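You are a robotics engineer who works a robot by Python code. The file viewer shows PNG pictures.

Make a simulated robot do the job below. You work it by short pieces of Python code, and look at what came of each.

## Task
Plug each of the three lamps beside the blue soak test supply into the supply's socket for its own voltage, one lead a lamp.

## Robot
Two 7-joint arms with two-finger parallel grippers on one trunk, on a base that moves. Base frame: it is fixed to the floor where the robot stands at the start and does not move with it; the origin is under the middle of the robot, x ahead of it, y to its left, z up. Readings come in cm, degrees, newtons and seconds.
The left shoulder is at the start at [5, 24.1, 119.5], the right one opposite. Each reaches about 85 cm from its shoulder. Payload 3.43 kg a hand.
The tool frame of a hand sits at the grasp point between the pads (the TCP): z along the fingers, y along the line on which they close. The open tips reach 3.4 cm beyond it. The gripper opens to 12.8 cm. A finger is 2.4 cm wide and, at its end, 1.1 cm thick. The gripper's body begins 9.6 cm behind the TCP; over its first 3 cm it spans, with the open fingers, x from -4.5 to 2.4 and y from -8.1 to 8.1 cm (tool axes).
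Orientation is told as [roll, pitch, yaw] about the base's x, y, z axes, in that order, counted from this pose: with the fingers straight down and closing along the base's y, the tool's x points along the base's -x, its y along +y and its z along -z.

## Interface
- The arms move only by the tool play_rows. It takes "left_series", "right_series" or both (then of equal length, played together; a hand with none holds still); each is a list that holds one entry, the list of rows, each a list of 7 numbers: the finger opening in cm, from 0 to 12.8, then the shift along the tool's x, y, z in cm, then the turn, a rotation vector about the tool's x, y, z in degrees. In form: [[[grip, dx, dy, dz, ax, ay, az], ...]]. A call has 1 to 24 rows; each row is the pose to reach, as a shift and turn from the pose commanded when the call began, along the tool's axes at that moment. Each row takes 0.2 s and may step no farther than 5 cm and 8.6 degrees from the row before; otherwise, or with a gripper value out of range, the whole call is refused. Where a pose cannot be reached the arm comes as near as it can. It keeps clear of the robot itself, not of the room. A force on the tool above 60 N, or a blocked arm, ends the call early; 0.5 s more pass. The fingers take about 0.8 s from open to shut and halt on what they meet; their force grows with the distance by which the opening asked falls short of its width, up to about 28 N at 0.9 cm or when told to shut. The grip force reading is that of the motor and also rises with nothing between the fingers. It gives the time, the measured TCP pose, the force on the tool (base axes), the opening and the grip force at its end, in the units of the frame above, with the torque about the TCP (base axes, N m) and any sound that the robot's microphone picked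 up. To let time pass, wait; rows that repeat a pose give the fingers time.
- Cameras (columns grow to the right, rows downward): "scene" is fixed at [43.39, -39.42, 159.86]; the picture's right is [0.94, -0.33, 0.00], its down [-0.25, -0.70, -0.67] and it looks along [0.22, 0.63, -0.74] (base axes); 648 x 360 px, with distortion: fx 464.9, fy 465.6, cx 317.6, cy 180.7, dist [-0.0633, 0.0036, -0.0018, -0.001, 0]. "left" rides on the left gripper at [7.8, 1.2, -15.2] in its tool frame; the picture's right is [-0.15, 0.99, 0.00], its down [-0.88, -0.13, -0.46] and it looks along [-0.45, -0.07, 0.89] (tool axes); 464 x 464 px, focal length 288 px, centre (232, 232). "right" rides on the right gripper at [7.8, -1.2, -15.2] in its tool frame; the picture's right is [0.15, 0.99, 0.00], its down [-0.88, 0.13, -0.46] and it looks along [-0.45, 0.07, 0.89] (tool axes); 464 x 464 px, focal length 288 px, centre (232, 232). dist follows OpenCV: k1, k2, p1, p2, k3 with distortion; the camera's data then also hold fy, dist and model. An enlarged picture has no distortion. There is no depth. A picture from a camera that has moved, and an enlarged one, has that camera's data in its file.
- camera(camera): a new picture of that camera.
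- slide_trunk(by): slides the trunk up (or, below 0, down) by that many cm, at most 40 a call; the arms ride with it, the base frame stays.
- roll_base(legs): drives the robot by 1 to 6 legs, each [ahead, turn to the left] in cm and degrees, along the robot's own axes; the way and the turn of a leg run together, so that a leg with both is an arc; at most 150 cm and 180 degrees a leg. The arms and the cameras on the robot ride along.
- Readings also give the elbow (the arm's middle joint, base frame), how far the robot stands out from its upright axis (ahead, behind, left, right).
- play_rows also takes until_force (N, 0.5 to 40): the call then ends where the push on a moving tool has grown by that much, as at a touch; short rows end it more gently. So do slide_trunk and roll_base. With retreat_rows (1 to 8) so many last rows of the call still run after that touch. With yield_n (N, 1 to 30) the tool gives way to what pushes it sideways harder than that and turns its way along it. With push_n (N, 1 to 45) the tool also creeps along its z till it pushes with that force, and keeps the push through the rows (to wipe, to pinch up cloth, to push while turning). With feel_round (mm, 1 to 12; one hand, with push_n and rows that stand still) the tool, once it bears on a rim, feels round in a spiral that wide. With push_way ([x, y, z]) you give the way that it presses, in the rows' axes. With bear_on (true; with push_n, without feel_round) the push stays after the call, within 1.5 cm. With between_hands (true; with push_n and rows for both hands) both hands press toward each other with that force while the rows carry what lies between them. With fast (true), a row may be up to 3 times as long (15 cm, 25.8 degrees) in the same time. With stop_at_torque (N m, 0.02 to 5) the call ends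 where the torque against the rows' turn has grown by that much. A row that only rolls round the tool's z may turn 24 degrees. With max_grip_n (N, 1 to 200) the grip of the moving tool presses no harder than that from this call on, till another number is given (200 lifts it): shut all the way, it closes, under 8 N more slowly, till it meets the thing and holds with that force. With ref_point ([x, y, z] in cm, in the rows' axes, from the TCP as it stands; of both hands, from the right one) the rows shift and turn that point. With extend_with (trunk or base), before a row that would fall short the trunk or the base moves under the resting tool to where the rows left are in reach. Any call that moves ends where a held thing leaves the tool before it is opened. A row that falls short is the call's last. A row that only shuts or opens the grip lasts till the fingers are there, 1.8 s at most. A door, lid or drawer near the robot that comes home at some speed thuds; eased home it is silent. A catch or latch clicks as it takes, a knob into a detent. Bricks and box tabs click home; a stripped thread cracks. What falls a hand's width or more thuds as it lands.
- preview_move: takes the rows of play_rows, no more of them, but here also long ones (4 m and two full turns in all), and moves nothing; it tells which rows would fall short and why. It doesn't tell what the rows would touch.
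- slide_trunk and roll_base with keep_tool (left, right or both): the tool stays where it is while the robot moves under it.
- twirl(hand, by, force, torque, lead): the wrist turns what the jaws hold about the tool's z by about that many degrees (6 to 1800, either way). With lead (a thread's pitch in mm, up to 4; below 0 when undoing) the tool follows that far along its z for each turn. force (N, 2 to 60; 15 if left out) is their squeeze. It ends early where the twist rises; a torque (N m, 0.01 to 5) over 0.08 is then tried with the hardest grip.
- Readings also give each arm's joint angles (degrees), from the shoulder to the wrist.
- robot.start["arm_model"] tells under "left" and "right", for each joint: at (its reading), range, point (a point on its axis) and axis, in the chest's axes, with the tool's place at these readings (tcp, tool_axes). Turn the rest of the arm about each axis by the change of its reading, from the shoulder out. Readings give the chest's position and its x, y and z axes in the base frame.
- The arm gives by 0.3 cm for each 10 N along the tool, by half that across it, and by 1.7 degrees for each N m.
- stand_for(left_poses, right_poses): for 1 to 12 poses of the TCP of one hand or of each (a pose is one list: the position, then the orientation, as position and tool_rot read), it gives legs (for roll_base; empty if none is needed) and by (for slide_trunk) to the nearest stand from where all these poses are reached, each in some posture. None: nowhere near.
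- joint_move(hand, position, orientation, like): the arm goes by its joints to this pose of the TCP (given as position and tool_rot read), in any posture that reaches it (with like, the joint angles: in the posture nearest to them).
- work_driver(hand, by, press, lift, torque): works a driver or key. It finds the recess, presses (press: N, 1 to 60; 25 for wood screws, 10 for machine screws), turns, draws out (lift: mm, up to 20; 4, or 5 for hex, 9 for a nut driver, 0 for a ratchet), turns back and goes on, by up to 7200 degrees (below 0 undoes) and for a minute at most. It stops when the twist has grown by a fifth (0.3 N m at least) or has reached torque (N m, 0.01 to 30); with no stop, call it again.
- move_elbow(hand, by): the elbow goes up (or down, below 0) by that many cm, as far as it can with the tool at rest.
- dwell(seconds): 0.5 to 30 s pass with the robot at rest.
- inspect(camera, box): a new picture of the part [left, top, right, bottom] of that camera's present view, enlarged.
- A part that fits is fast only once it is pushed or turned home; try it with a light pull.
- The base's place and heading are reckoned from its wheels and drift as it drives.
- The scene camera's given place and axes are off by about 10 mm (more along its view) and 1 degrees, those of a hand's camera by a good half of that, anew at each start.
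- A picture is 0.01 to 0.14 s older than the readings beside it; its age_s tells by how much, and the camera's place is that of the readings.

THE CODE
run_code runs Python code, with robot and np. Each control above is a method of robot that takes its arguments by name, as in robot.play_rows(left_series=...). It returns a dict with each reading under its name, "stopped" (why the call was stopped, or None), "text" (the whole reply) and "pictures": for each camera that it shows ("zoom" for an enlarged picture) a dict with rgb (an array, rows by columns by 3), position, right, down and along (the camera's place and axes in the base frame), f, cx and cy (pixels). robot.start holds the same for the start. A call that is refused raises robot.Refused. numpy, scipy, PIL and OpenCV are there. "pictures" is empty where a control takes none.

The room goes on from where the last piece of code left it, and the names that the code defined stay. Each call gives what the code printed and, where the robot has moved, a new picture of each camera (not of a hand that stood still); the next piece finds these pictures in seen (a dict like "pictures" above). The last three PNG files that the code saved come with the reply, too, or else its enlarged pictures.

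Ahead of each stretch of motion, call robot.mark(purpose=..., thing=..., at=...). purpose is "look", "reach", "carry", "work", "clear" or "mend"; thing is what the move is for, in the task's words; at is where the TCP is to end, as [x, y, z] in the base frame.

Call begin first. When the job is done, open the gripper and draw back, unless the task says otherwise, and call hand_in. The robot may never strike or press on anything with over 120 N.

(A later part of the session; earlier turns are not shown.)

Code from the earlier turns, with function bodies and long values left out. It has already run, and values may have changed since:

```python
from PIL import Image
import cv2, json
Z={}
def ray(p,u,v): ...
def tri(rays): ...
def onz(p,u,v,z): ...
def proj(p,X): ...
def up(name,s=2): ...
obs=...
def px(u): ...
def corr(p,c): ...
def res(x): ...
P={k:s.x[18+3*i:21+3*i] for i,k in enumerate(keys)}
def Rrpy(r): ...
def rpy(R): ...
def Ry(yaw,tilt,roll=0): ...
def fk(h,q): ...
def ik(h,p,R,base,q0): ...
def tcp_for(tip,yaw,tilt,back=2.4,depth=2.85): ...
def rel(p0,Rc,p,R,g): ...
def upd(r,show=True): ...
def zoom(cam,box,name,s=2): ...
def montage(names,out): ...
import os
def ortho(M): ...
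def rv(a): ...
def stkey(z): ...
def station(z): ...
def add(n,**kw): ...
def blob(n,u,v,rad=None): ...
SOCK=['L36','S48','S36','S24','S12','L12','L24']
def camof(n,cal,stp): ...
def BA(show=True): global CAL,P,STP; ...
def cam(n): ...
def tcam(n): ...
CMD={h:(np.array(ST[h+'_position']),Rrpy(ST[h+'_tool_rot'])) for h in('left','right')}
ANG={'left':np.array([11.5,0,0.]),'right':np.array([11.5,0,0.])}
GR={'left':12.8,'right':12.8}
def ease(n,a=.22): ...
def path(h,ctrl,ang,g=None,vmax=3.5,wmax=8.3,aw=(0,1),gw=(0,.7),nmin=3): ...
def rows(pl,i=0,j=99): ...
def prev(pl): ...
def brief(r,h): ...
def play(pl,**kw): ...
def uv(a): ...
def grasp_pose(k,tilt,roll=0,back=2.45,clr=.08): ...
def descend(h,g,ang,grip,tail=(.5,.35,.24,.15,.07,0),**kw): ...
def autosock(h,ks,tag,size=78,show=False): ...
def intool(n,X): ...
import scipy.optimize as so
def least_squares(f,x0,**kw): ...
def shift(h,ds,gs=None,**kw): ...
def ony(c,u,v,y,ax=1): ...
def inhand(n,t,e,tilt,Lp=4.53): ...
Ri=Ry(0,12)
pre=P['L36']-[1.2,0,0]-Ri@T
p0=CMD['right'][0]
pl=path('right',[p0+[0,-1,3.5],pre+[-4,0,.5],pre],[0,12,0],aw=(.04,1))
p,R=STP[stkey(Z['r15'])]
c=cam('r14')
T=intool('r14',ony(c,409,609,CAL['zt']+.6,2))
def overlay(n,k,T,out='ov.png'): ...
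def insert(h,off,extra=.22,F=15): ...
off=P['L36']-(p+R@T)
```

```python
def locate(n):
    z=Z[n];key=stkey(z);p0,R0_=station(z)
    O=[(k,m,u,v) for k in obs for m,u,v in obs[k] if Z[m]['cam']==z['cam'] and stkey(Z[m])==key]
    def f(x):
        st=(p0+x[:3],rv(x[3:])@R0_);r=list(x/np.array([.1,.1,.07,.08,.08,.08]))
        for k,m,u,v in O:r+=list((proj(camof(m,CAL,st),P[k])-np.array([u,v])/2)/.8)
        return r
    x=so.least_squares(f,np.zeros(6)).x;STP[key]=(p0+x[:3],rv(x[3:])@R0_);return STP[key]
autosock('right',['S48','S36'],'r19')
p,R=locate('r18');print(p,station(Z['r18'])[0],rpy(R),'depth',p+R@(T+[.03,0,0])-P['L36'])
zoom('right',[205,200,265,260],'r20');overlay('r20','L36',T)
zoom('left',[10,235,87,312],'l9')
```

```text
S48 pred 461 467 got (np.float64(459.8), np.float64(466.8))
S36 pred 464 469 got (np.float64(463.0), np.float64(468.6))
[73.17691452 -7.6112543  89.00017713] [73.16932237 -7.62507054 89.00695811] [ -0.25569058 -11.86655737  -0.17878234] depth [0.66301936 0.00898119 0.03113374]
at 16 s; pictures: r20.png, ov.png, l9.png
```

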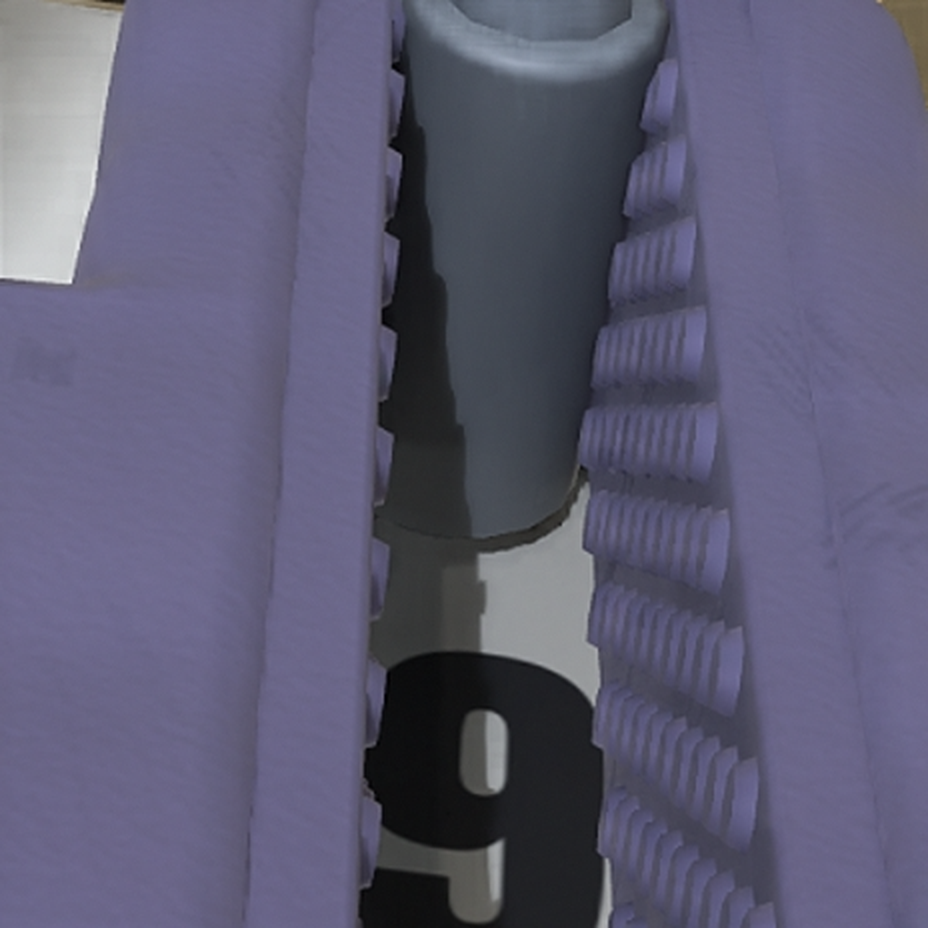

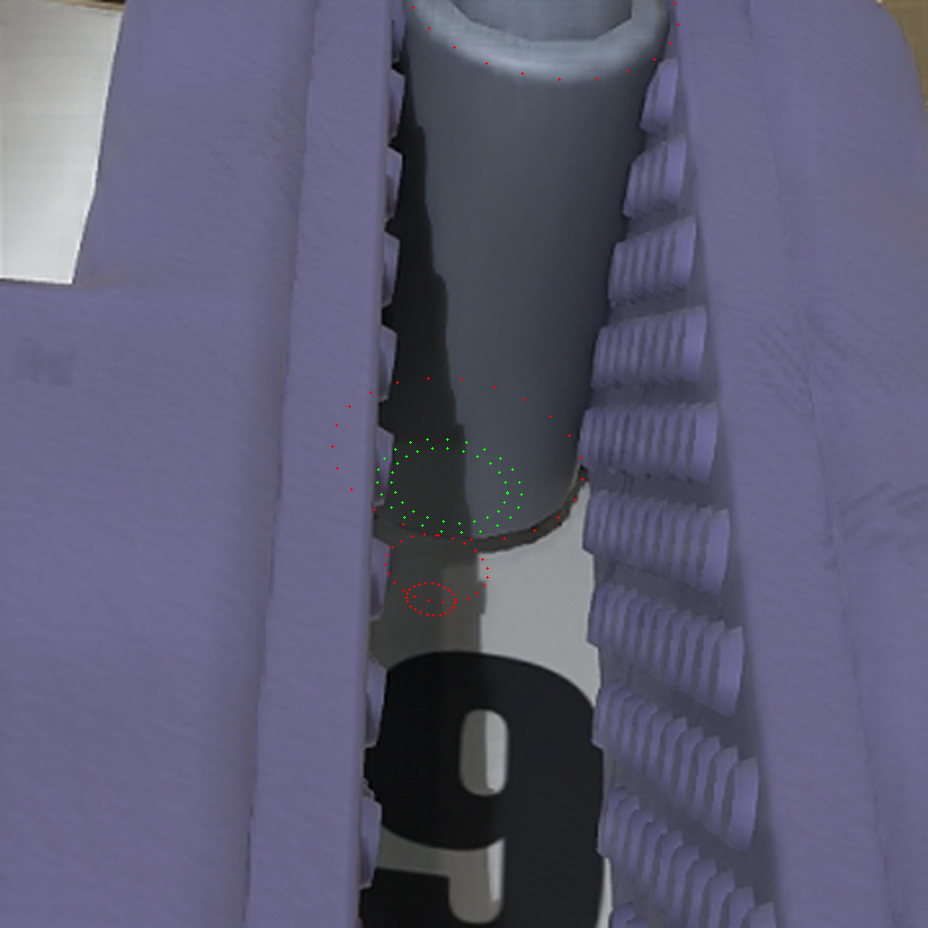

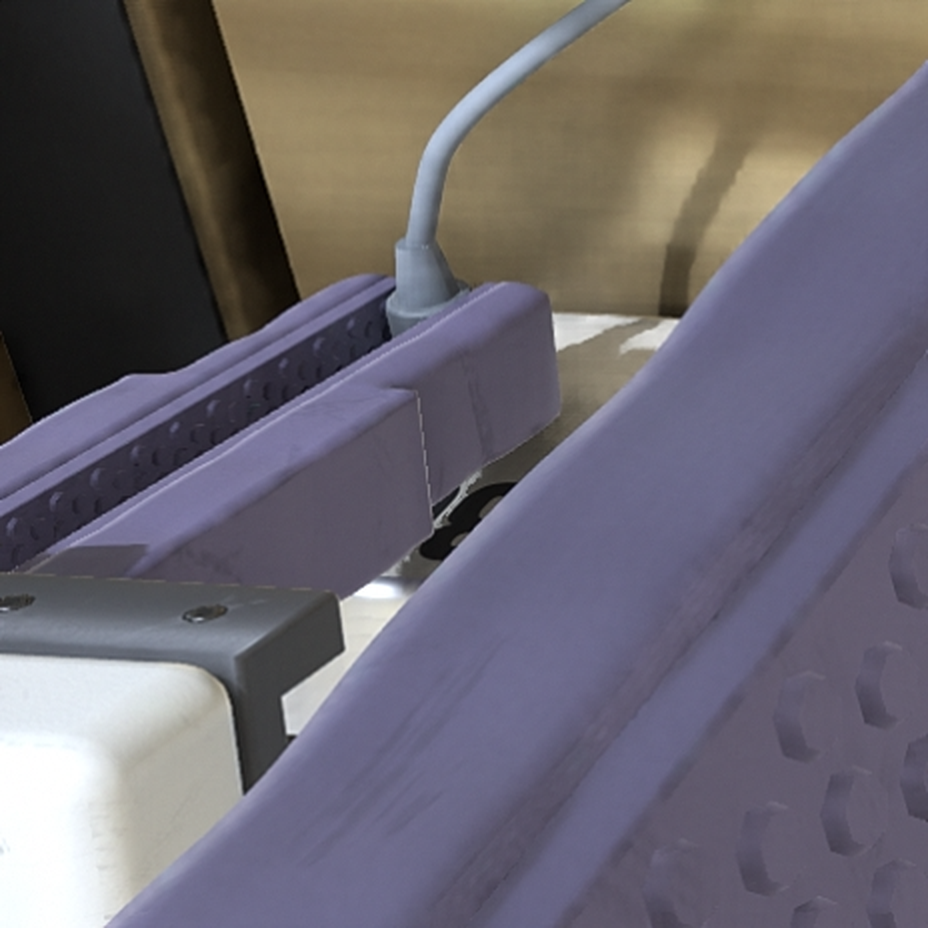

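```python
r=shift('right',[[.1,-.02,.07],[.2,-.03,.12],[.3,-.03,.12],[.4,-.03,.12],[.5,-.03,.12]],until_force=14)
autosock('right',['S48','S36'],'r21')
p,R=locate('r21S48');print(p,rpy(R),'depth',p+R@(T+[.03,0,0])-P['L36'])
zoom('right',[205,200,265,260],'r22');overlay('r22','L36',T);os.remove('r22.png');os.remove('r21m.png')
```

```text
clock: 17.6
right_position: [73.38, -7.61, 88.9]
right_tool_rot: [0.1, -11.2, 0.0]
right_force: [-13.2, -1.1, 2.2]
right_ft_torque: [0.01, 0.37, 0.01]
right_gripper_width: 1.08
right_finger_force: 27.9
right_joint angles: [94.0, 31.8, -110.5, 78.4, -92.6, 66.8, -120.3]
right_elbow: [51.34, -30.28, 120.66]
right joints allow a turn about the tool's z of: [290.0, -50.0]
robot x, y, heading: [12.49, 1.39, 11.3]
chest position: [11.88, 1.22, 119.38]
heard: snap
stopped: None
cmd [74.05 -7.57 88.95] [  0. -12.   0.]
S48 pred 461 463 got (np.float64(468.0), np.float64(465.3))
S36 pred 462 464 got (np.float64(470.2), np.float64(467.0))
[73.433013   -7.63804882 89.01769719] [  0.12798312 -11.09680992   0.01280934] depth [0.87861402 0.01567719 0.00951983]
at 18 s; pictures: scene, ov.png
```

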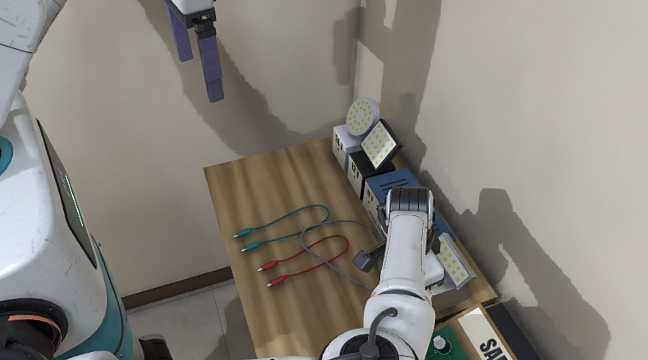

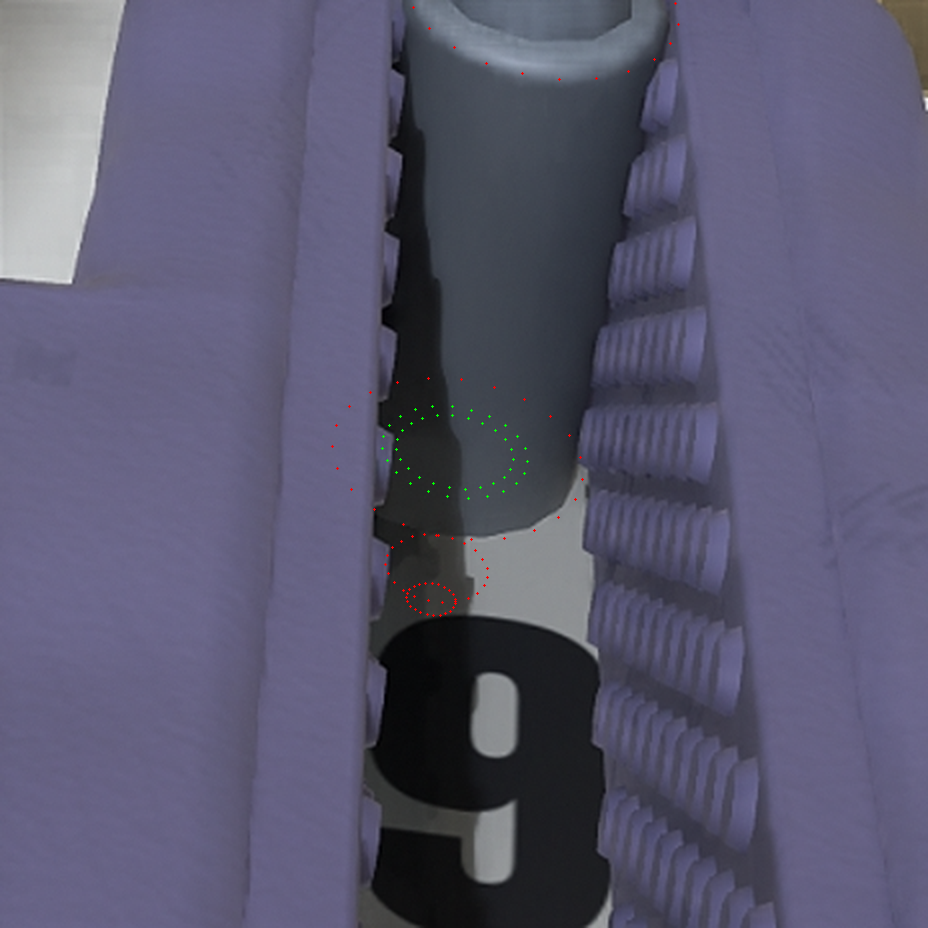

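```python
r=shift('right',[[-.4,0,.02],[-.7,0,.02],[-.86,0,.02]])
autosock('right',['S48','S36'],'r23')
p,R=locate('r23S48');print(p,rpy(R),'depth',p+R@(T+[.03,0,0])-P['L36']);os.remove('r23m.png')
zoom('right',[290,130,410,250],'r24')
zoom('left',[60,110,260,310],'l10')
```

```text
clock: 18.4
right_position: [73.29, -7.58, 88.93]
right_tool_rot: [0.3, -12.1, 0.0]
right_force: [0.2, 0.7, 0.3]
right_ft_torque: [0.0, 0.04, 0.03]
right_gripper_width: 1.08
right_finger_force: 28.4
right_joint angles: [94.3, 32.7, -110.7, 80.4, -94.1, 66.0, -118.7]
right_elbow: [51.34, -30.93, 120.62]
right joints allow a turn about the tool's z of: [290.0, -50.0]
robot x, y, heading: [12.51, 1.4, 11.3]
chest position: [12.0, 1.26, 119.38]
stopped: None
cmd [73.19 -7.57 88.97] [  0. -12.   0.]
S48 pred 469 467 got (np.float64(479.5), np.float64(464.8))
S36 pred 466 467 got (np.float64(480.3), np.float64(465.5))
[73.37315086 -7.65324714 88.97511101] [  0.30115199 -12.0540953   -0.01490987] depth [0.86884858 0.00971778 0.01620105]
at 18 s; pictures: scene, r24.png, l10.png
```

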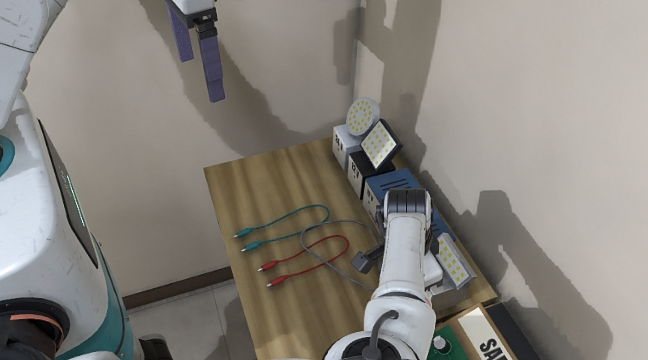

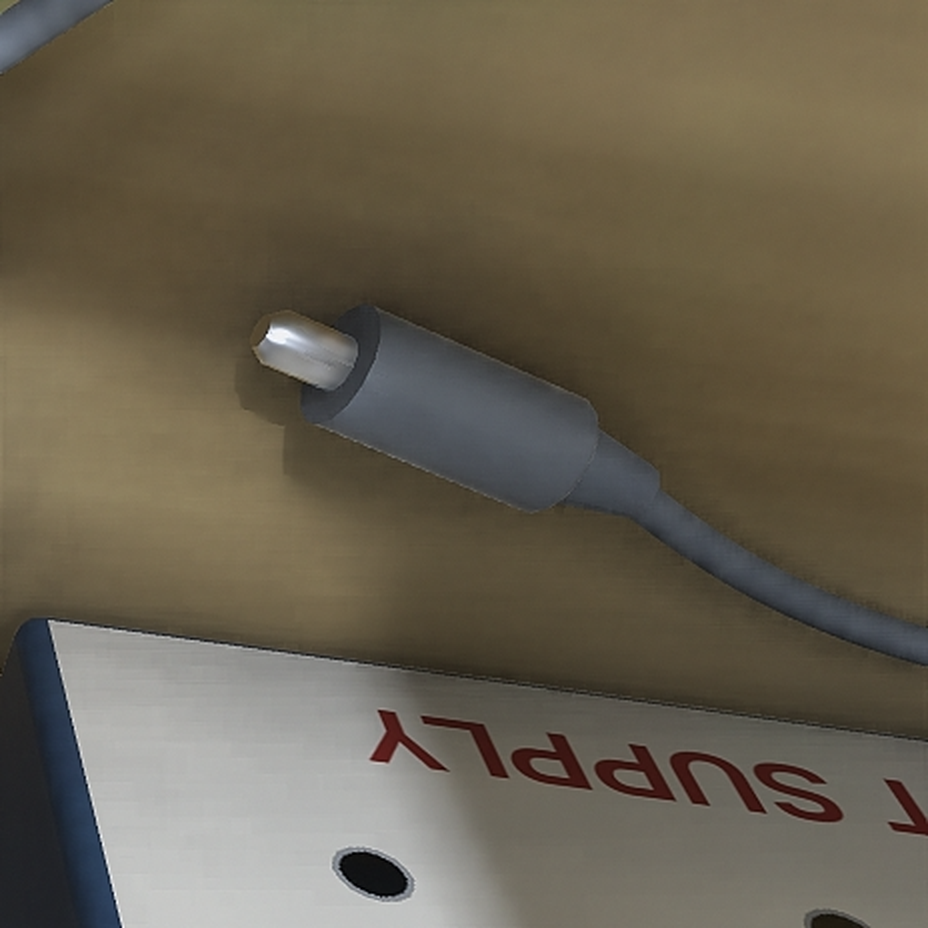

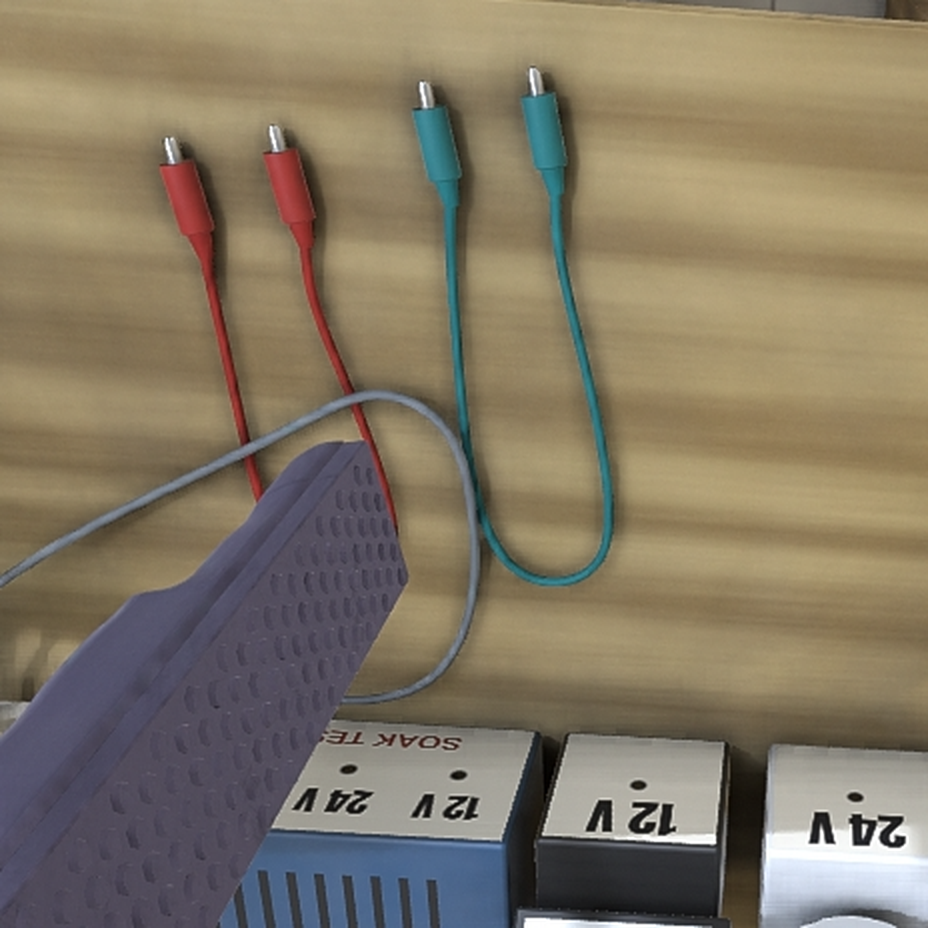

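```python
c=cam('r24');zp=CAL['zt']+.6
FREE={}
def setplug(k,n,t,e):
    c=cam(n);P[k+'_t']=ony(c,*t,CAL['zt']+.6,2);P[k+'_e']=ony(c,*e,CAL['zt']+.6,2);d=P[k+'_t']-P[k+'_e']
    print(k,P[k+'_t'].round(2),P[k+'_e'].round(2),'len',np.linalg.norm(d).round(2),'yaw',np.degrees(np.arctan2(d[1],d[0])).round(1))
setplug('X','r24',(263,339),(647,496))
r=shift('right',[[-.1,0,0],[-.2,0,0]])
autosock('right',['S48','S36'],'r25')
p,R=locate('r25S48');print(p,rpy(R),'depth',p+R@(T+[.03,0,0])-P['L36']);os.remove('r25m.png')
```

```text
X [71.69 -1.42 82.66] [72.78  3.   82.66] len 4.55 yaw -103.9
clock: 18.8
right_position: [73.28, -7.58, 88.92]
right_tool_rot: [0.3, -12.3, -0.1]
right_force: [4.7, 1.3, -0.6]
right_ft_torque: [0.0, -0.11, 0.04]
right_gripper_width: 1.08
right_finger_force: 28.1
right_joint angles: [94.3, 32.8, -110.8, 80.8, -94.5, 65.9, -118.2]
right_elbow: [51.34, -31.02, 121.23]
right joints allow a turn about the tool's z of: [290.0, -50.0]
robot x, y, heading: [12.5, 1.39, 11.3]
chest position: [12.02, 1.25, 119.38]
stopped: None
cmd [72.99 -7.57 88.97] [  0. -12.   0.]
S48 pred 461 468 got (np.float64(466.8), np.float64(464.1))
S36 pred 460 467 got (np.float64(467.0), np.float64(464.1))
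[73.34878505 -7.64995395 88.97929944] [  0.29674046 -12.31070096  -0.05769003] depth [0.85782048 0.01051344 0.0336857 ]
at 19 s; pictures: scene, 111_zoom.png, 113_zoom.png
```

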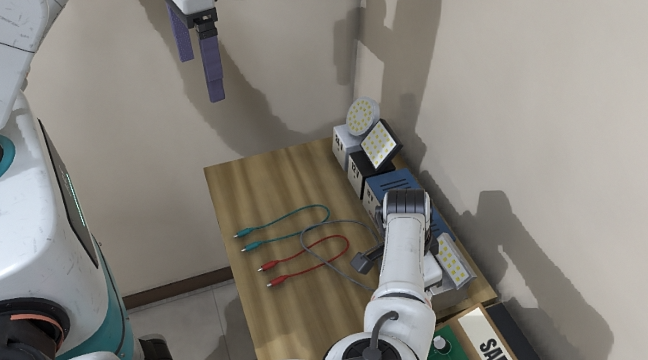

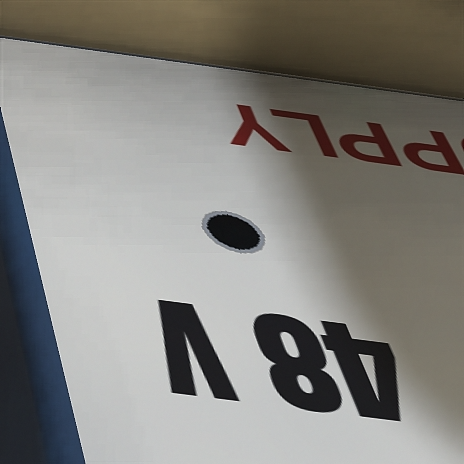

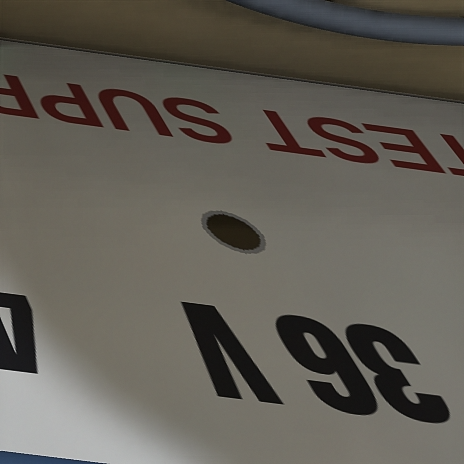

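```python
tc=tcam('r12')
for u,v in[(215,241),(185,255),(170,285),(152,350),(128,433),(57,436),(25,510),(0,585),(690,310),(735,345),(797,530),(873,545),(925,660)]:print(ony(tc,u,v,1.2,0).round(2))
tc=tcam('l8')
for u,v in[(760,85),(612,253),(515,290),(440,365),(375,440),(300,515),(190,640),(110,725),(0,830)]:print((ony(tc,u,v,1.2,0)+[0,6.4,0]).round(2))
```

```text
[ 1.2  -2.22  3.41]
[ 1.2  -2.44  2.95]
[ 1.2  -2.49  2.19]
[ 1.2  -2.49  0.74]
[ 1.2  -2.49 -0.85]
[ 1.2  -2.97 -1.06]
[ 1.2  -3.   -2.27]
[ 1.2  -2.99 -3.32]
[1.2  2.09 3.36]
[1.2  2.42 2.64]
[ 1.2   2.43 -0.96]
[ 1.2   2.98 -1.04]
[ 1.2   3.03 -2.7 ]
[ 1.2  -0.98  3.07]
[ 1.2  -1.02 -0.61]
[ 1.2  -1.65 -1.11]
[ 1.2  -1.71 -2.3 ]
[ 1.2  -1.67 -3.37]
[ 1.2  -1.71 -4.29]
[ 1.2  -1.67 -5.62]
[ 1.2  -1.68 -6.39]
[ 1.2  -1.76 -7.22]
at 19 s; pictures: none, as the robot has not moved
```

```python
def fingerpts(g):
    out=[]
    for z,t in((3.4,1.1),(1,1.1),(-1,1.7),(-2.5,1.7),(-4,1.7),(-6,1.7)):
        for sx in(1,-1):
            for sy in(1,-1):out+=[[sx*1.2,sy*(max(g,1.1)/2+t),z],[sx*1.2,sy*max(g,1.1)/2,z]]
    return np.array(out)
def clear(pl):
    m=[]
    for p,R,g in zip(pl['ps'],pl['Rs'],pl['gs']):
        X=p+fingerpts(g)@R.T;s=X[X[:,2]<90.4]
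        m.append((round(75.47-s[:,0].max(),2) if len(s) else 9,round(X[:,2].min()-CAL['zt'],2)))
    print('panel/table clearance',[tuple(map(float,a)) for a in m])
def release(h,dx,g=2.4):
    p,R=CMD[h]
    return dict(ps=[p+[dx,0,0]]*3,Rs=[R]*3,gs=[0,g,g])
def join(a,b):
    b=dict(b)
    for k in('ps','Rs','gs'):b[k]=list(a[k])+list(b[k])
    return b
g,yaw,R=grasp_pose('X',10,4,back=2.4,clr=0.0);hov=g+[-.35,0,4.5];p0=CMD['right'][0]
robot.mark(purpose='clear',thing='grey lead, first plug',at=(p0+[0,0,1.5]).tolist())
pl=path('right',[p0+[-.6,0,3.5],hov+[-2,-1,2.5],hov],[yaw,10,4],g=2.3,aw=(.12,1),gw=(0,1e-3))
pl=join(release('right',.2,2.3),pl);clear(pl)
if prev(pl):
    robot.mark(purpose='reach',thing='grey lead, second plug',at=g.tolist());r=play(pl)
    zoom('right',[180,135,300,255],'r26')
```

```text
panel/table clearance [(0.4, 3.34), (0.4, 3.34), (0.4, 3.34), (0.63, 3.54), (0.74, 3.98), (0.87, 4.55), (0.8, 5.04), (0.79, 5.43), (0.83, 5.74), (0.91, 5.97), (1.02, 6.12), (1.15, 6.19), (1.29, 6.18), (1.43, 6.08), (1.56, 5.91), (1.66, 5.66), (1.72, 5.33), (1.44, 4.93), (1.19, 4.62), (1.07, 4.48)]
20 rows; every row is in reach
clock: 23.8
right_position: [71.82, 1.33, 90.12]
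right_tool_rot: [4.0, -10.1, -104.8]
right_force: [-0.6, 0.1, 0.4]
right_ft_torque: [-0.04, 0.02, 0.0]
right_gripper_width: 2.29
right_finger_force: 0.0
right_joint angles: [91.3, 5.9, -108.4, 49.5, -84.3, 85.1, -21.0]
right_elbow: [52.52, -16.36, 119.53]
right joints allow a turn about the tool's z of: [190.0, -150.0]
robot x, y, heading: [12.49, 1.39, 11.3]
chest position: [12.01, 1.17, 119.5]
stopped: None
cmd [71.84  1.49 90.24] [   4.1  -10.  -104.6]
at 24 s; pictures: scene, right, r26.png
```

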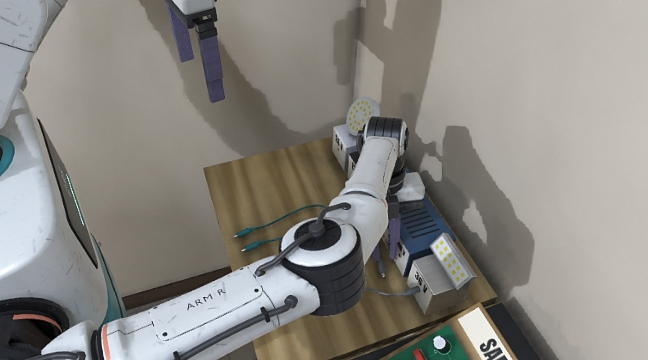

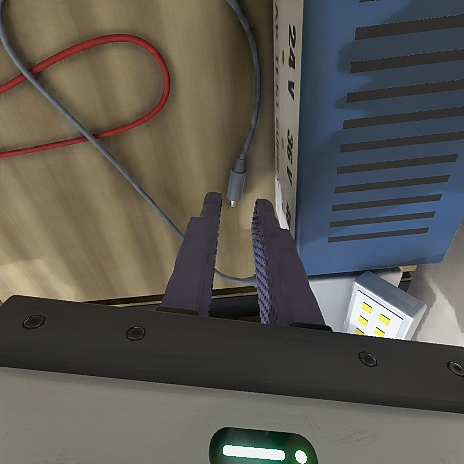

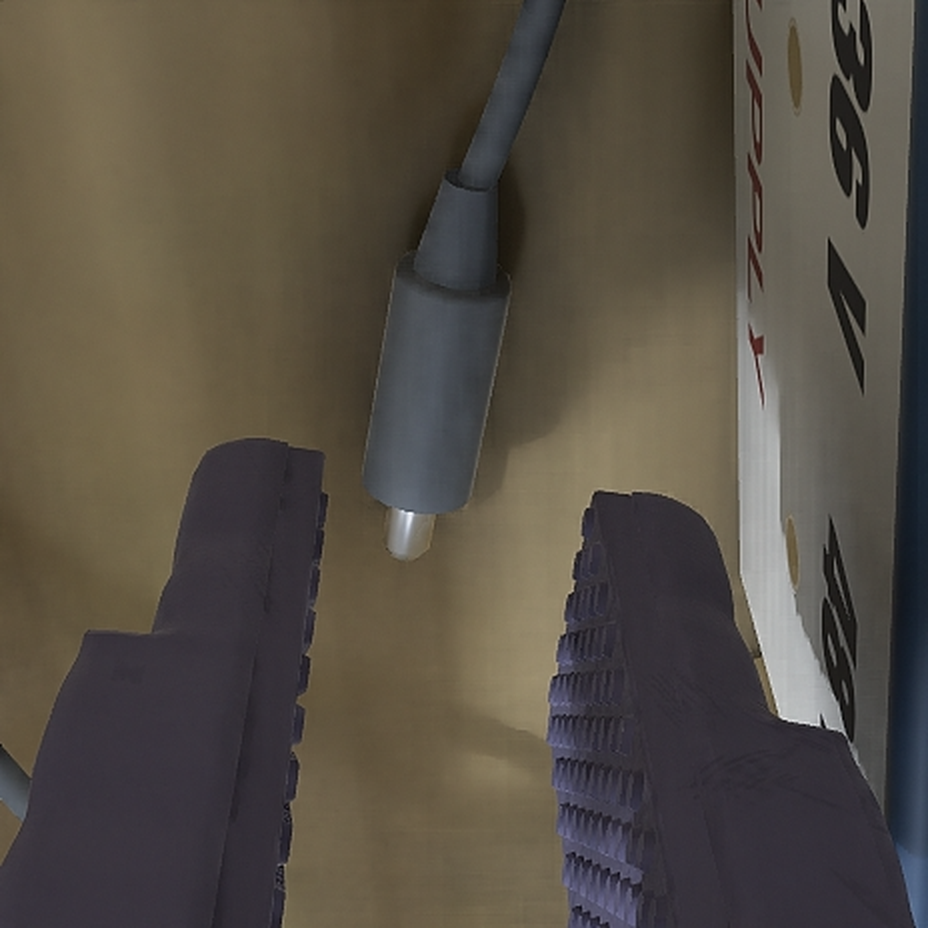

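```python
add('r26',S36=(794.5,66),S48=(792.5,553))
p,R=locate('r26');print(p,CMD['right'][0])
setplug('X','r26',(407,553),(470,180))
g,yaw,R=grasp_pose('X',10,4,back=2.4,clr=0.01)
g[:2]+=(CMD['right'][0]-p)[:2];g[0]-=.05
def grab(h,g,ang):
    g=np.array(g);pl=path(h,[g+[0,0,.5]],ang,vmax=1.2);R=Ry(*ang);o=GR[h]
    pl['ps']+=[g+[0,0,.25],g+[0,0,.1],g+[0,0,.04]];pl['Rs']+=[R]*3;pl['gs']+=[o]*3
    clear(pl);r=play(pl,until_force=5)
    if not r['stopped']: r=shift(h,[[0,0,-.04]]*2,[0,0])
    return r
r=grab('right',g,[yaw,10,4])
zoom('right',[180,160,300,280],'r27')
```

```text
[71.99914691  1.4637891  90.17738885] [71.83633913  1.48747967 90.23656315]
X [71.67 -1.42 82.66] [72.77  2.95 82.66] len 4.5 yaw -104.1
panel/table clearance [(1.06, 4.04), (0.55, 3.0), (0.52, 1.96), (0.48, 0.92), (0.47, 0.49), (0.47, 0.24), (0.47, 0.09), (0.47, 0.03)]
clock: 26.4
right_position: [72.23, 1.39, 85.76]
right_tool_rot: [4.0, -10.1, -104.7]
right_force: [-0.4, -0.2, -0.6]
right_ft_torque: [-0.01, -0.02, 0.0]
right_gripper_width: 2.29
right_finger_force: 0.1
right_joint angles: [86.7, 4.2, -109.6, 45.5, -86.0, 81.3, -22.3]
right_elbow: [51.97, -15.45, 117.22]
right joints allow a turn about the tool's z of: [190.0, -150.0]
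robot x, y, heading: [12.49, 1.39, 11.3]
chest position: [12.0, 1.17, 119.5]
stopped: None
cmd [71.97  1.51 85.79] [   4.1  -10.  -104.8]
clock: 27.1
right_position: [72.24, 1.38, 85.75]
right_tool_rot: [4.0, -10.1, -104.7]
right_force: [0.3, -0.1, 2.7]
right_ft_torque: [-0.02, -0.01, -0.05]
right_gripper_width: 1.09
right_finger_force: 28.2
right_joint angles: [86.6, 4.2, -109.6, 45.5, -86.0, 81.3, -22.3]
right_elbow: [51.97, -15.45, 117.22]
right joints allow a turn about the tool's z of: [190.0, -150.0]
robot x, y, heading: [12.49, 1.39, 11.3]
chest position: [11.98, 1.17, 119.5]
stopped: None
cmd [71.97  1.51 85.75] [   4.1  -10.  -104.8]
at 27 s; pictures: scene, right, r27.png
```

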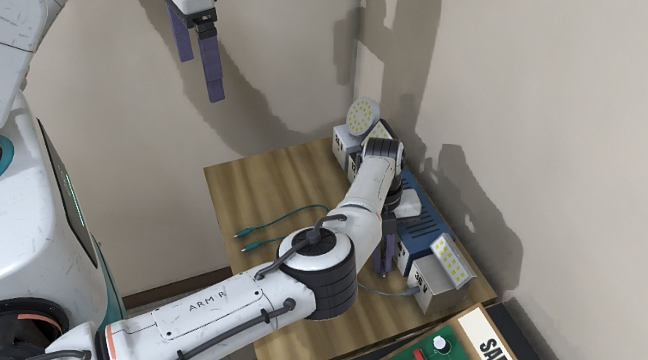

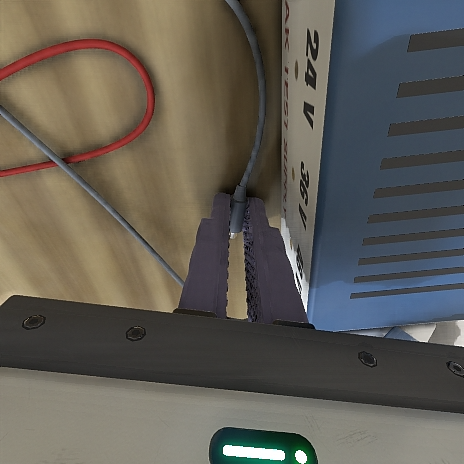

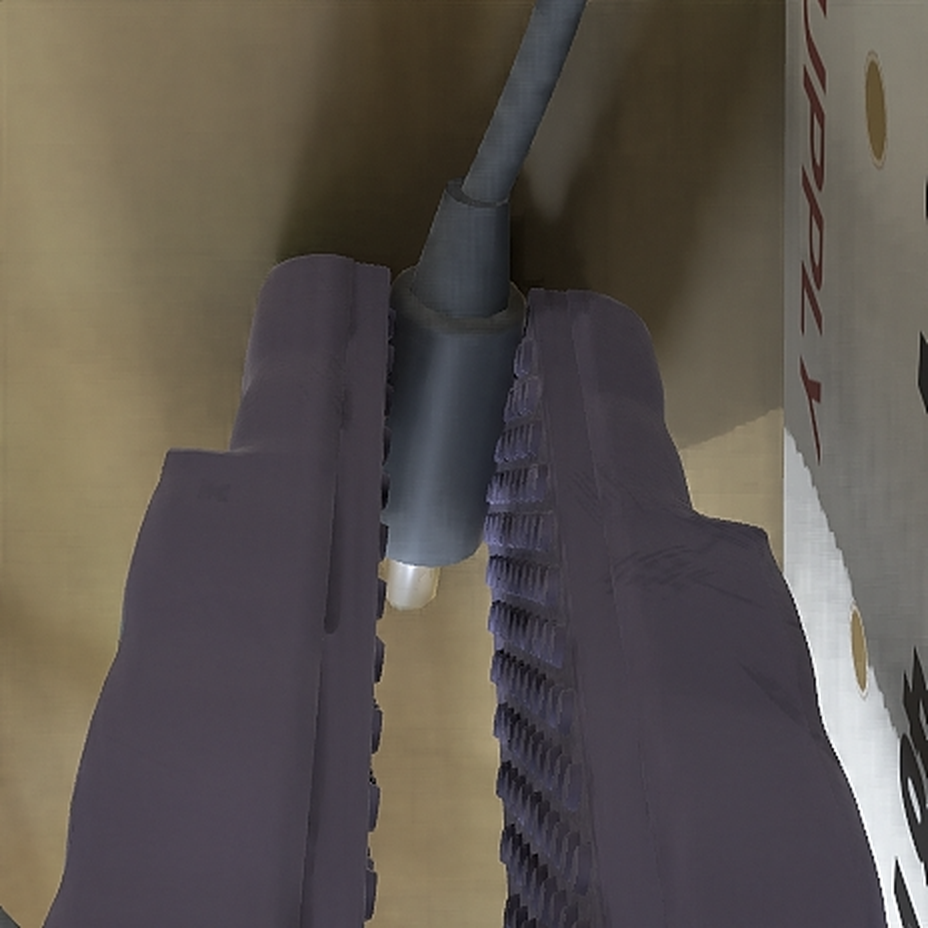

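```python
add('r27',S36=(875.5,110),S48=(859,652));print(locate('r27')[0])
def getT(n,t,e,tilt):
    c=cam(n);a=intool(n,ony(c,*t,CAL['zt']+.6,2));b=inhand(n,t,e,tilt)[0];print('T',a.round(2),b.round(2));return .75*a+.25*b
T=getT('r27',(411,602),(477,194),10)
def carry(h,k,T,tilt,ctrl,thing,gap=1.1,aw=(.04,1),yaw=0):
    Ri=Ry(0,tilt);pre=P[k]-[gap,0,0]-Ri@T;p0=CMD[h][0]
    pl=path(h,ctrl(p0,pre)+[pre],[yaw,tilt,0],aw=aw);clear(pl)
    print('tip gap',[round(float(75.47-(p+R@T)[0]),1) for p,R in zip(pl['ps'],pl['Rs'])])
    if prev(pl):
        robot.mark(purpose='carry',thing=thing,at=(pre+[gap+.9,0,0]).tolist());return play(pl)
r=carry('right','S36',T,10,lambda a,b:[a+[-.8,0,3.2],b+[-2.5,-.3,.2]],"grey lead, plug to the supply's 36 V socket")
zoom('right',[180,160,300,280],'r28')
```

```text
[72.21299977  1.38695933 85.77686882]
T [-2.26  0.06  3.59] [-2.34  0.07  3.74]
panel/table clearance [(1.1, 0.22), (1.27, 0.65), (1.64, 1.23), (1.89, 1.73), (2.03, 2.16), (2.2, 2.52), (2.4, 2.82), (2.51, 3.06), (2.6, 3.25), (2.68, 3.39), (2.71, 3.49), (2.7, 3.55), (2.62, 3.58), (2.46, 3.58), (2.29, 3.56), (2.2, 3.56)]
tip gap [4.0, 4.0, 3.8, 3.7, 3.5, 3.4, 3.3, 3.2, 3.0, 2.8, 2.6, 2.3, 2.0, 1.6, 1.2, 1.1]
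16 rows; every row is in reach
clock: 30.6
right_position: [71.45, 4.89, 89.09]
right_tool_rot: [0.0, -9.9, 0.0]
right_force: [-0.3, 1.4, -0.4]
right_ft_torque: [-0.01, 0.03, -0.02]
right_gripper_width: 1.09
right_finger_force: 28.5
right_joint angles: [91.8, 12.7, -107.9, 66.2, -90.5, 70.5, -113.6]
right_elbow: [52.65, -20.21, 119.65]
right joints allow a turn about the tool's z of: [280.0, -50.0]
robot x, y, heading: [12.49, 1.39, 11.3]
chest position: [12.01, 1.17, 119.54]
stopped: None
cmd [71.49  5.03 89.17] [  0. -10.   0.]
at 31 s; pictures: scene, right, r28.png
```

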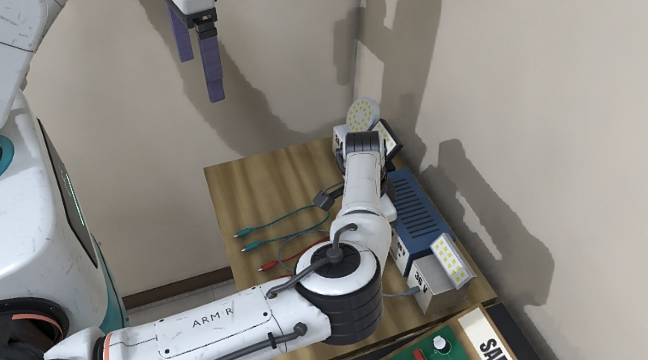

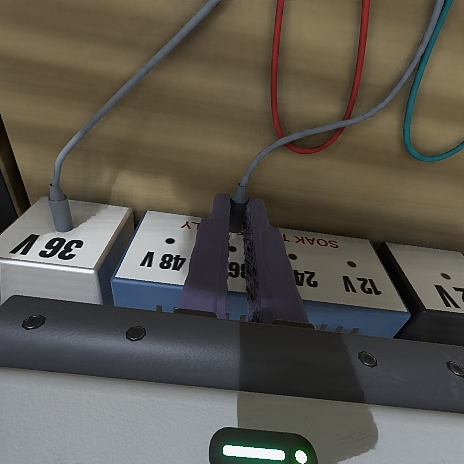

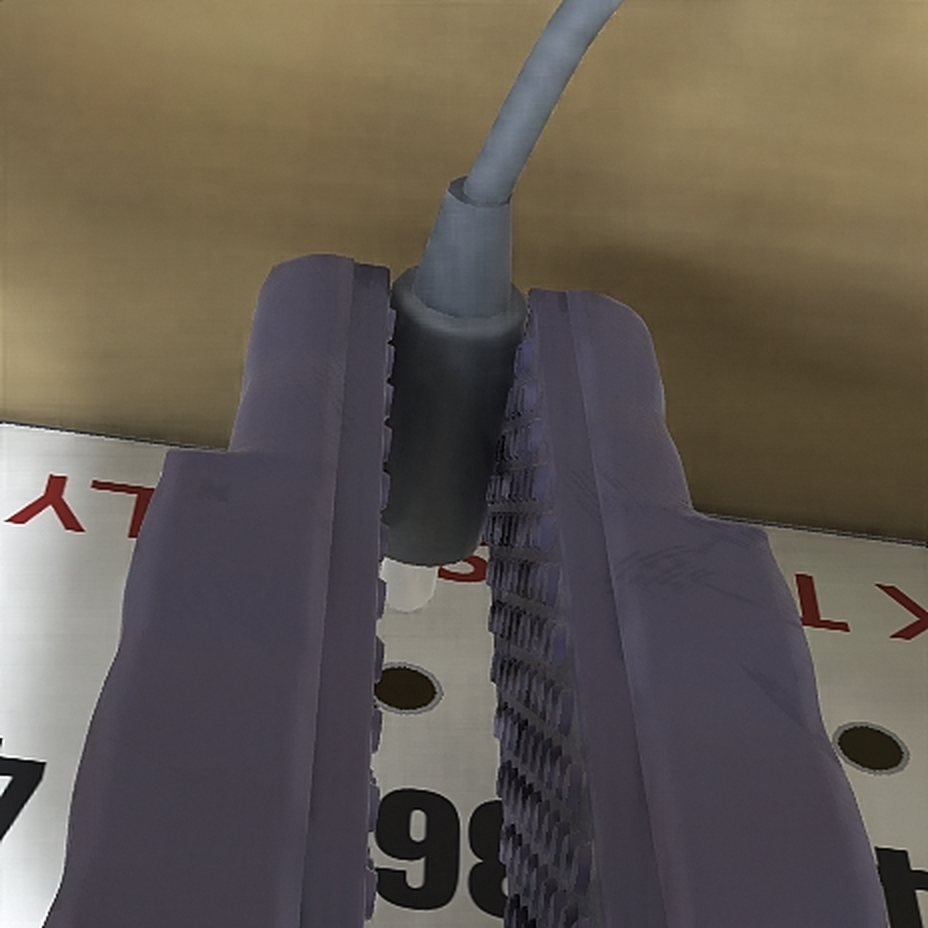

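```python
add('r28',S36=(407,687.5),S24=blob('r28',871,748,24))
autosock('right',['S48','S12'],'r29')
p,R=locate('r28');print(p,station(Z['r28'])[0],rpy(R))
off=P['S36']-(p+R@T);print('off',off)
overlay('r28','S36',T)
zoom('left',[60,110,260,310],'l11')
```

```text
S48 pred 464 461 got (np.float64(453.9), np.float64(465.0))
S12 pred 467 466 got (np.float64(459.6), np.float64(466.8))
[71.53089015  4.94702016 89.12551634] [71.54231609  4.89699474 89.14550866] [ 0.04086829 -9.90940904 -0.04857881]
off [1.06750244 0.08123523 0.04776913]
at 31 s; pictures: r29m.png, ov.png, l11.png
```

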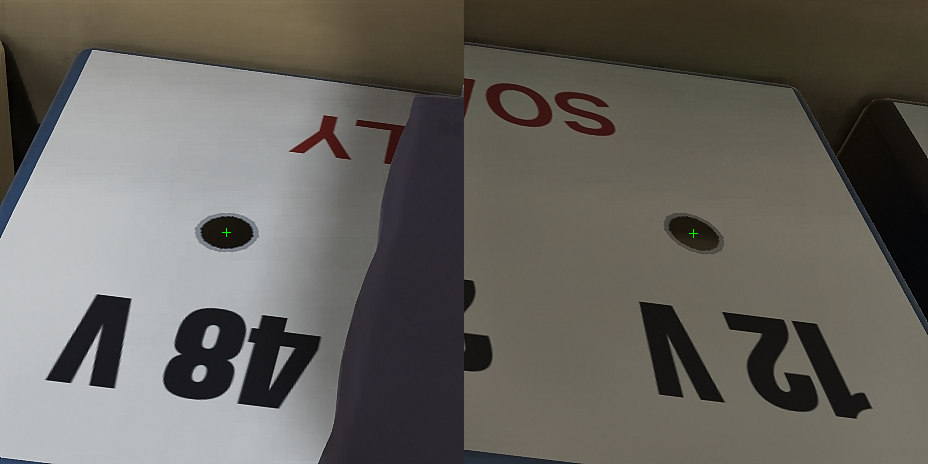

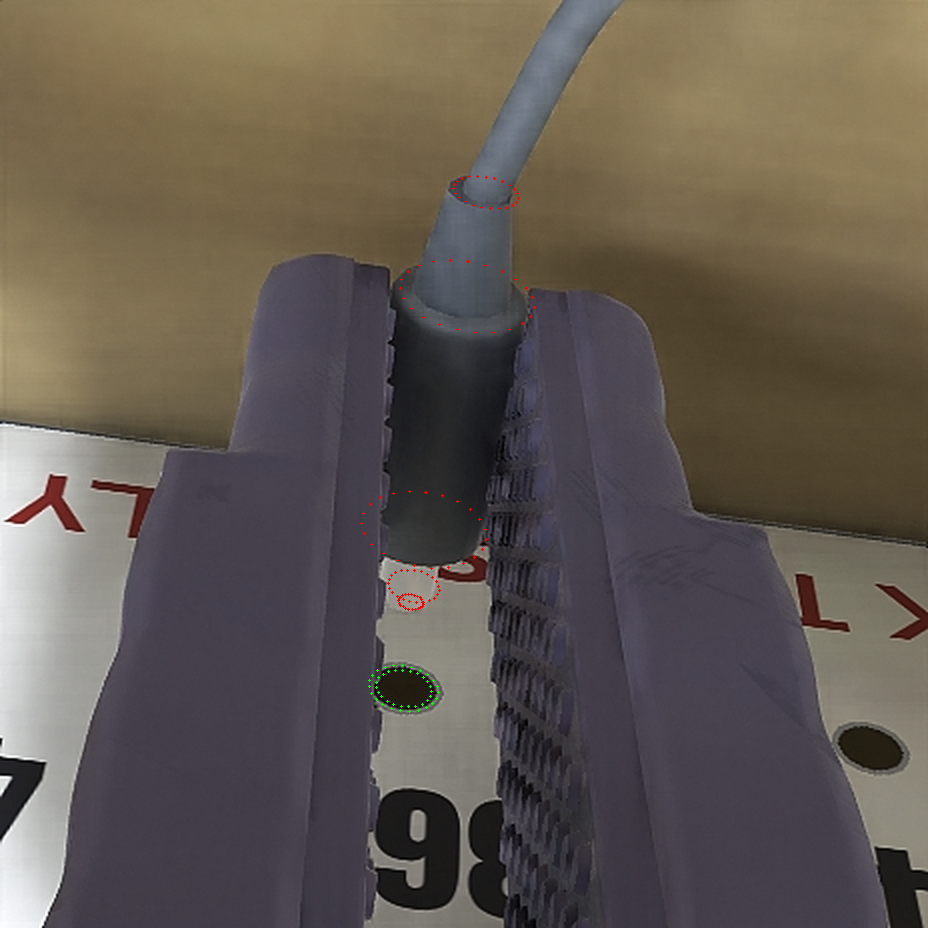

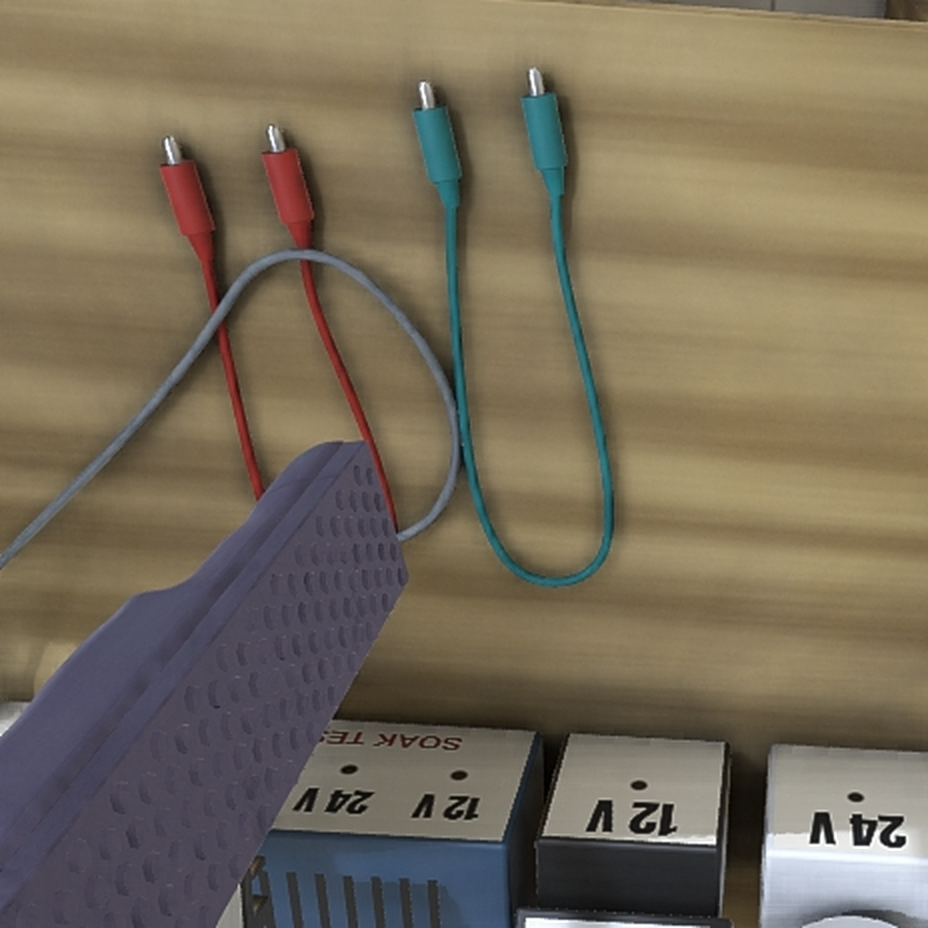

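```python
def insert(h,off,extra=.72,F=20):
    gap=off[0];xs=[gap*.3,gap*.6,gap*.82,gap]+list(gap+np.linspace(0,.9+extra,12)[1:])
    ds=[[x,off[1]*min(1,(i+1)/2),off[2]*min(1,(i+1)/2)] for i,x in enumerate(xs)]
    return shift(h,ds,until_force=F)
def depth(h,k,others,tag):
    autosock(h,others,tag);os.remove(tag+'m.png')
    p,R=locate(tag+others[0]);print(p.round(2),rpy(R).round(1),'depth',(p+R@T-P[k]).round(2))
    zoom(h,[180,160,300,280] if h=='right' else [170,160,290,280],tag+'z');overlay(tag+'z',k,T);os.remove(tag+'z.png')
T[1]=.04;off=np.array([1.07,.11,.03])
robot.mark(purpose='work',thing="grey lead, plug into the supply's 36 V socket",at=(CMD['right'][0]+off+[.9,0,0]).tolist())
r=insert('right',off)
depth('right','S36',['S48','S12'],'r30')
```

```text
clock: 33.9
right_position: [73.52, 5.06, 89.1]
right_tool_rot: [-0.2, -8.9, 0.0]
right_force: [-16.2, -2.5, 2.3]
right_ft_torque: [-0.06, 0.41, -0.06]
right_gripper_width: 1.09
right_finger_force: 28.2
right_joint angles: [90.3, 9.2, -106.7, 56.3, -88.3, 72.0, -120.4]
right_elbow: [52.49, -18.37, 119.42]
right joints allow a turn about the tool's z of: [290.0, -50.0]
robot x, y, heading: [12.48, 1.39, 11.3]
chest position: [11.82, 1.32, 119.44]
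heard: snap
stopped: None
cmd [74.18  5.14 89.2 ] [  0. -10.   0.]
S48 pred 467 469 got (np.float64(461.6), np.float64(462.6))
S12 pred 468 466 got (np.float64(462.8), np.float64(459.2))
[73.58  5.11 89.24] [-0.2 -8.9 -0.1] depth [0.93 0.05 0.02]
at 34 s; pictures: scene, right, ov.png
```

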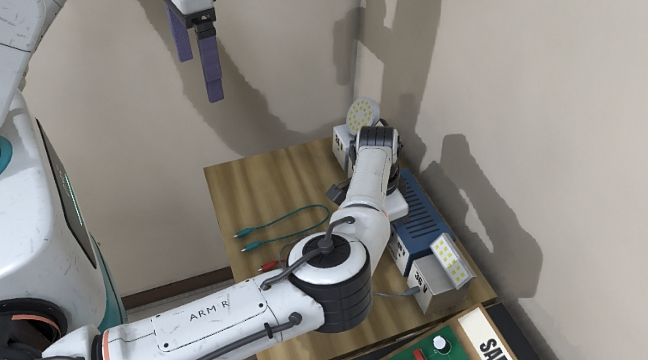

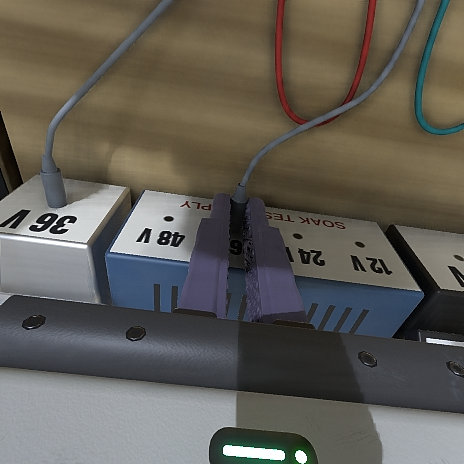

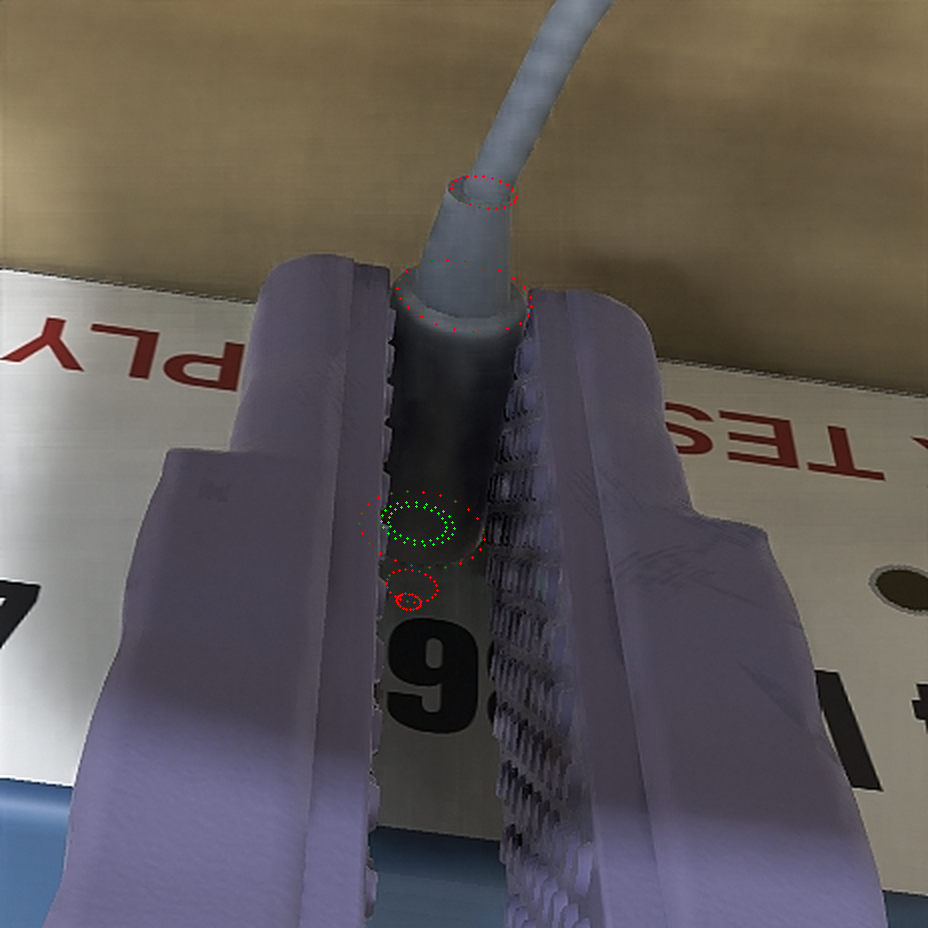

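```python
r=shift('right',[[-.45,-.03,.02],[-.8,-.05,.03],[-1.02,-.05,.03]])
depth('right','S36',['S48','S12'],'r31')
```

```text
clock: 34.7
right_position: [73.4, 5.11, 89.1]
right_tool_rot: [0.2, -10.1, -0.1]
right_force: [2.2, 2.2, -3.1]
right_ft_torque: [0.01, -0.01, 0.02]
right_gripper_width: 1.09
right_finger_force: 27.3
right_joint angles: [90.9, 10.8, -107.1, 60.0, -89.8, 70.7, -117.9]
right_elbow: [52.86, -18.99, 119.49]
right joints allow a turn about the tool's z of: [290.0, -50.0]
robot x, y, heading: [12.52, 1.4, 11.4]
chest position: [12.19, 1.27, 119.5]
stopped: None
cmd [73.16  5.09 89.23] [  0. -10.   0.]
S48 pred 464 466 got (np.float64(461.1), np.float64(453.0))
S12 pred 459 465 got (np.float64(459.8), np.float64(455.8))
[73.51  5.08 89.2 ] [  0.2 -10.1  -0. ] depth [0.92 0.04 0.03]
at 35 s; pictures: scene, ov.png
```

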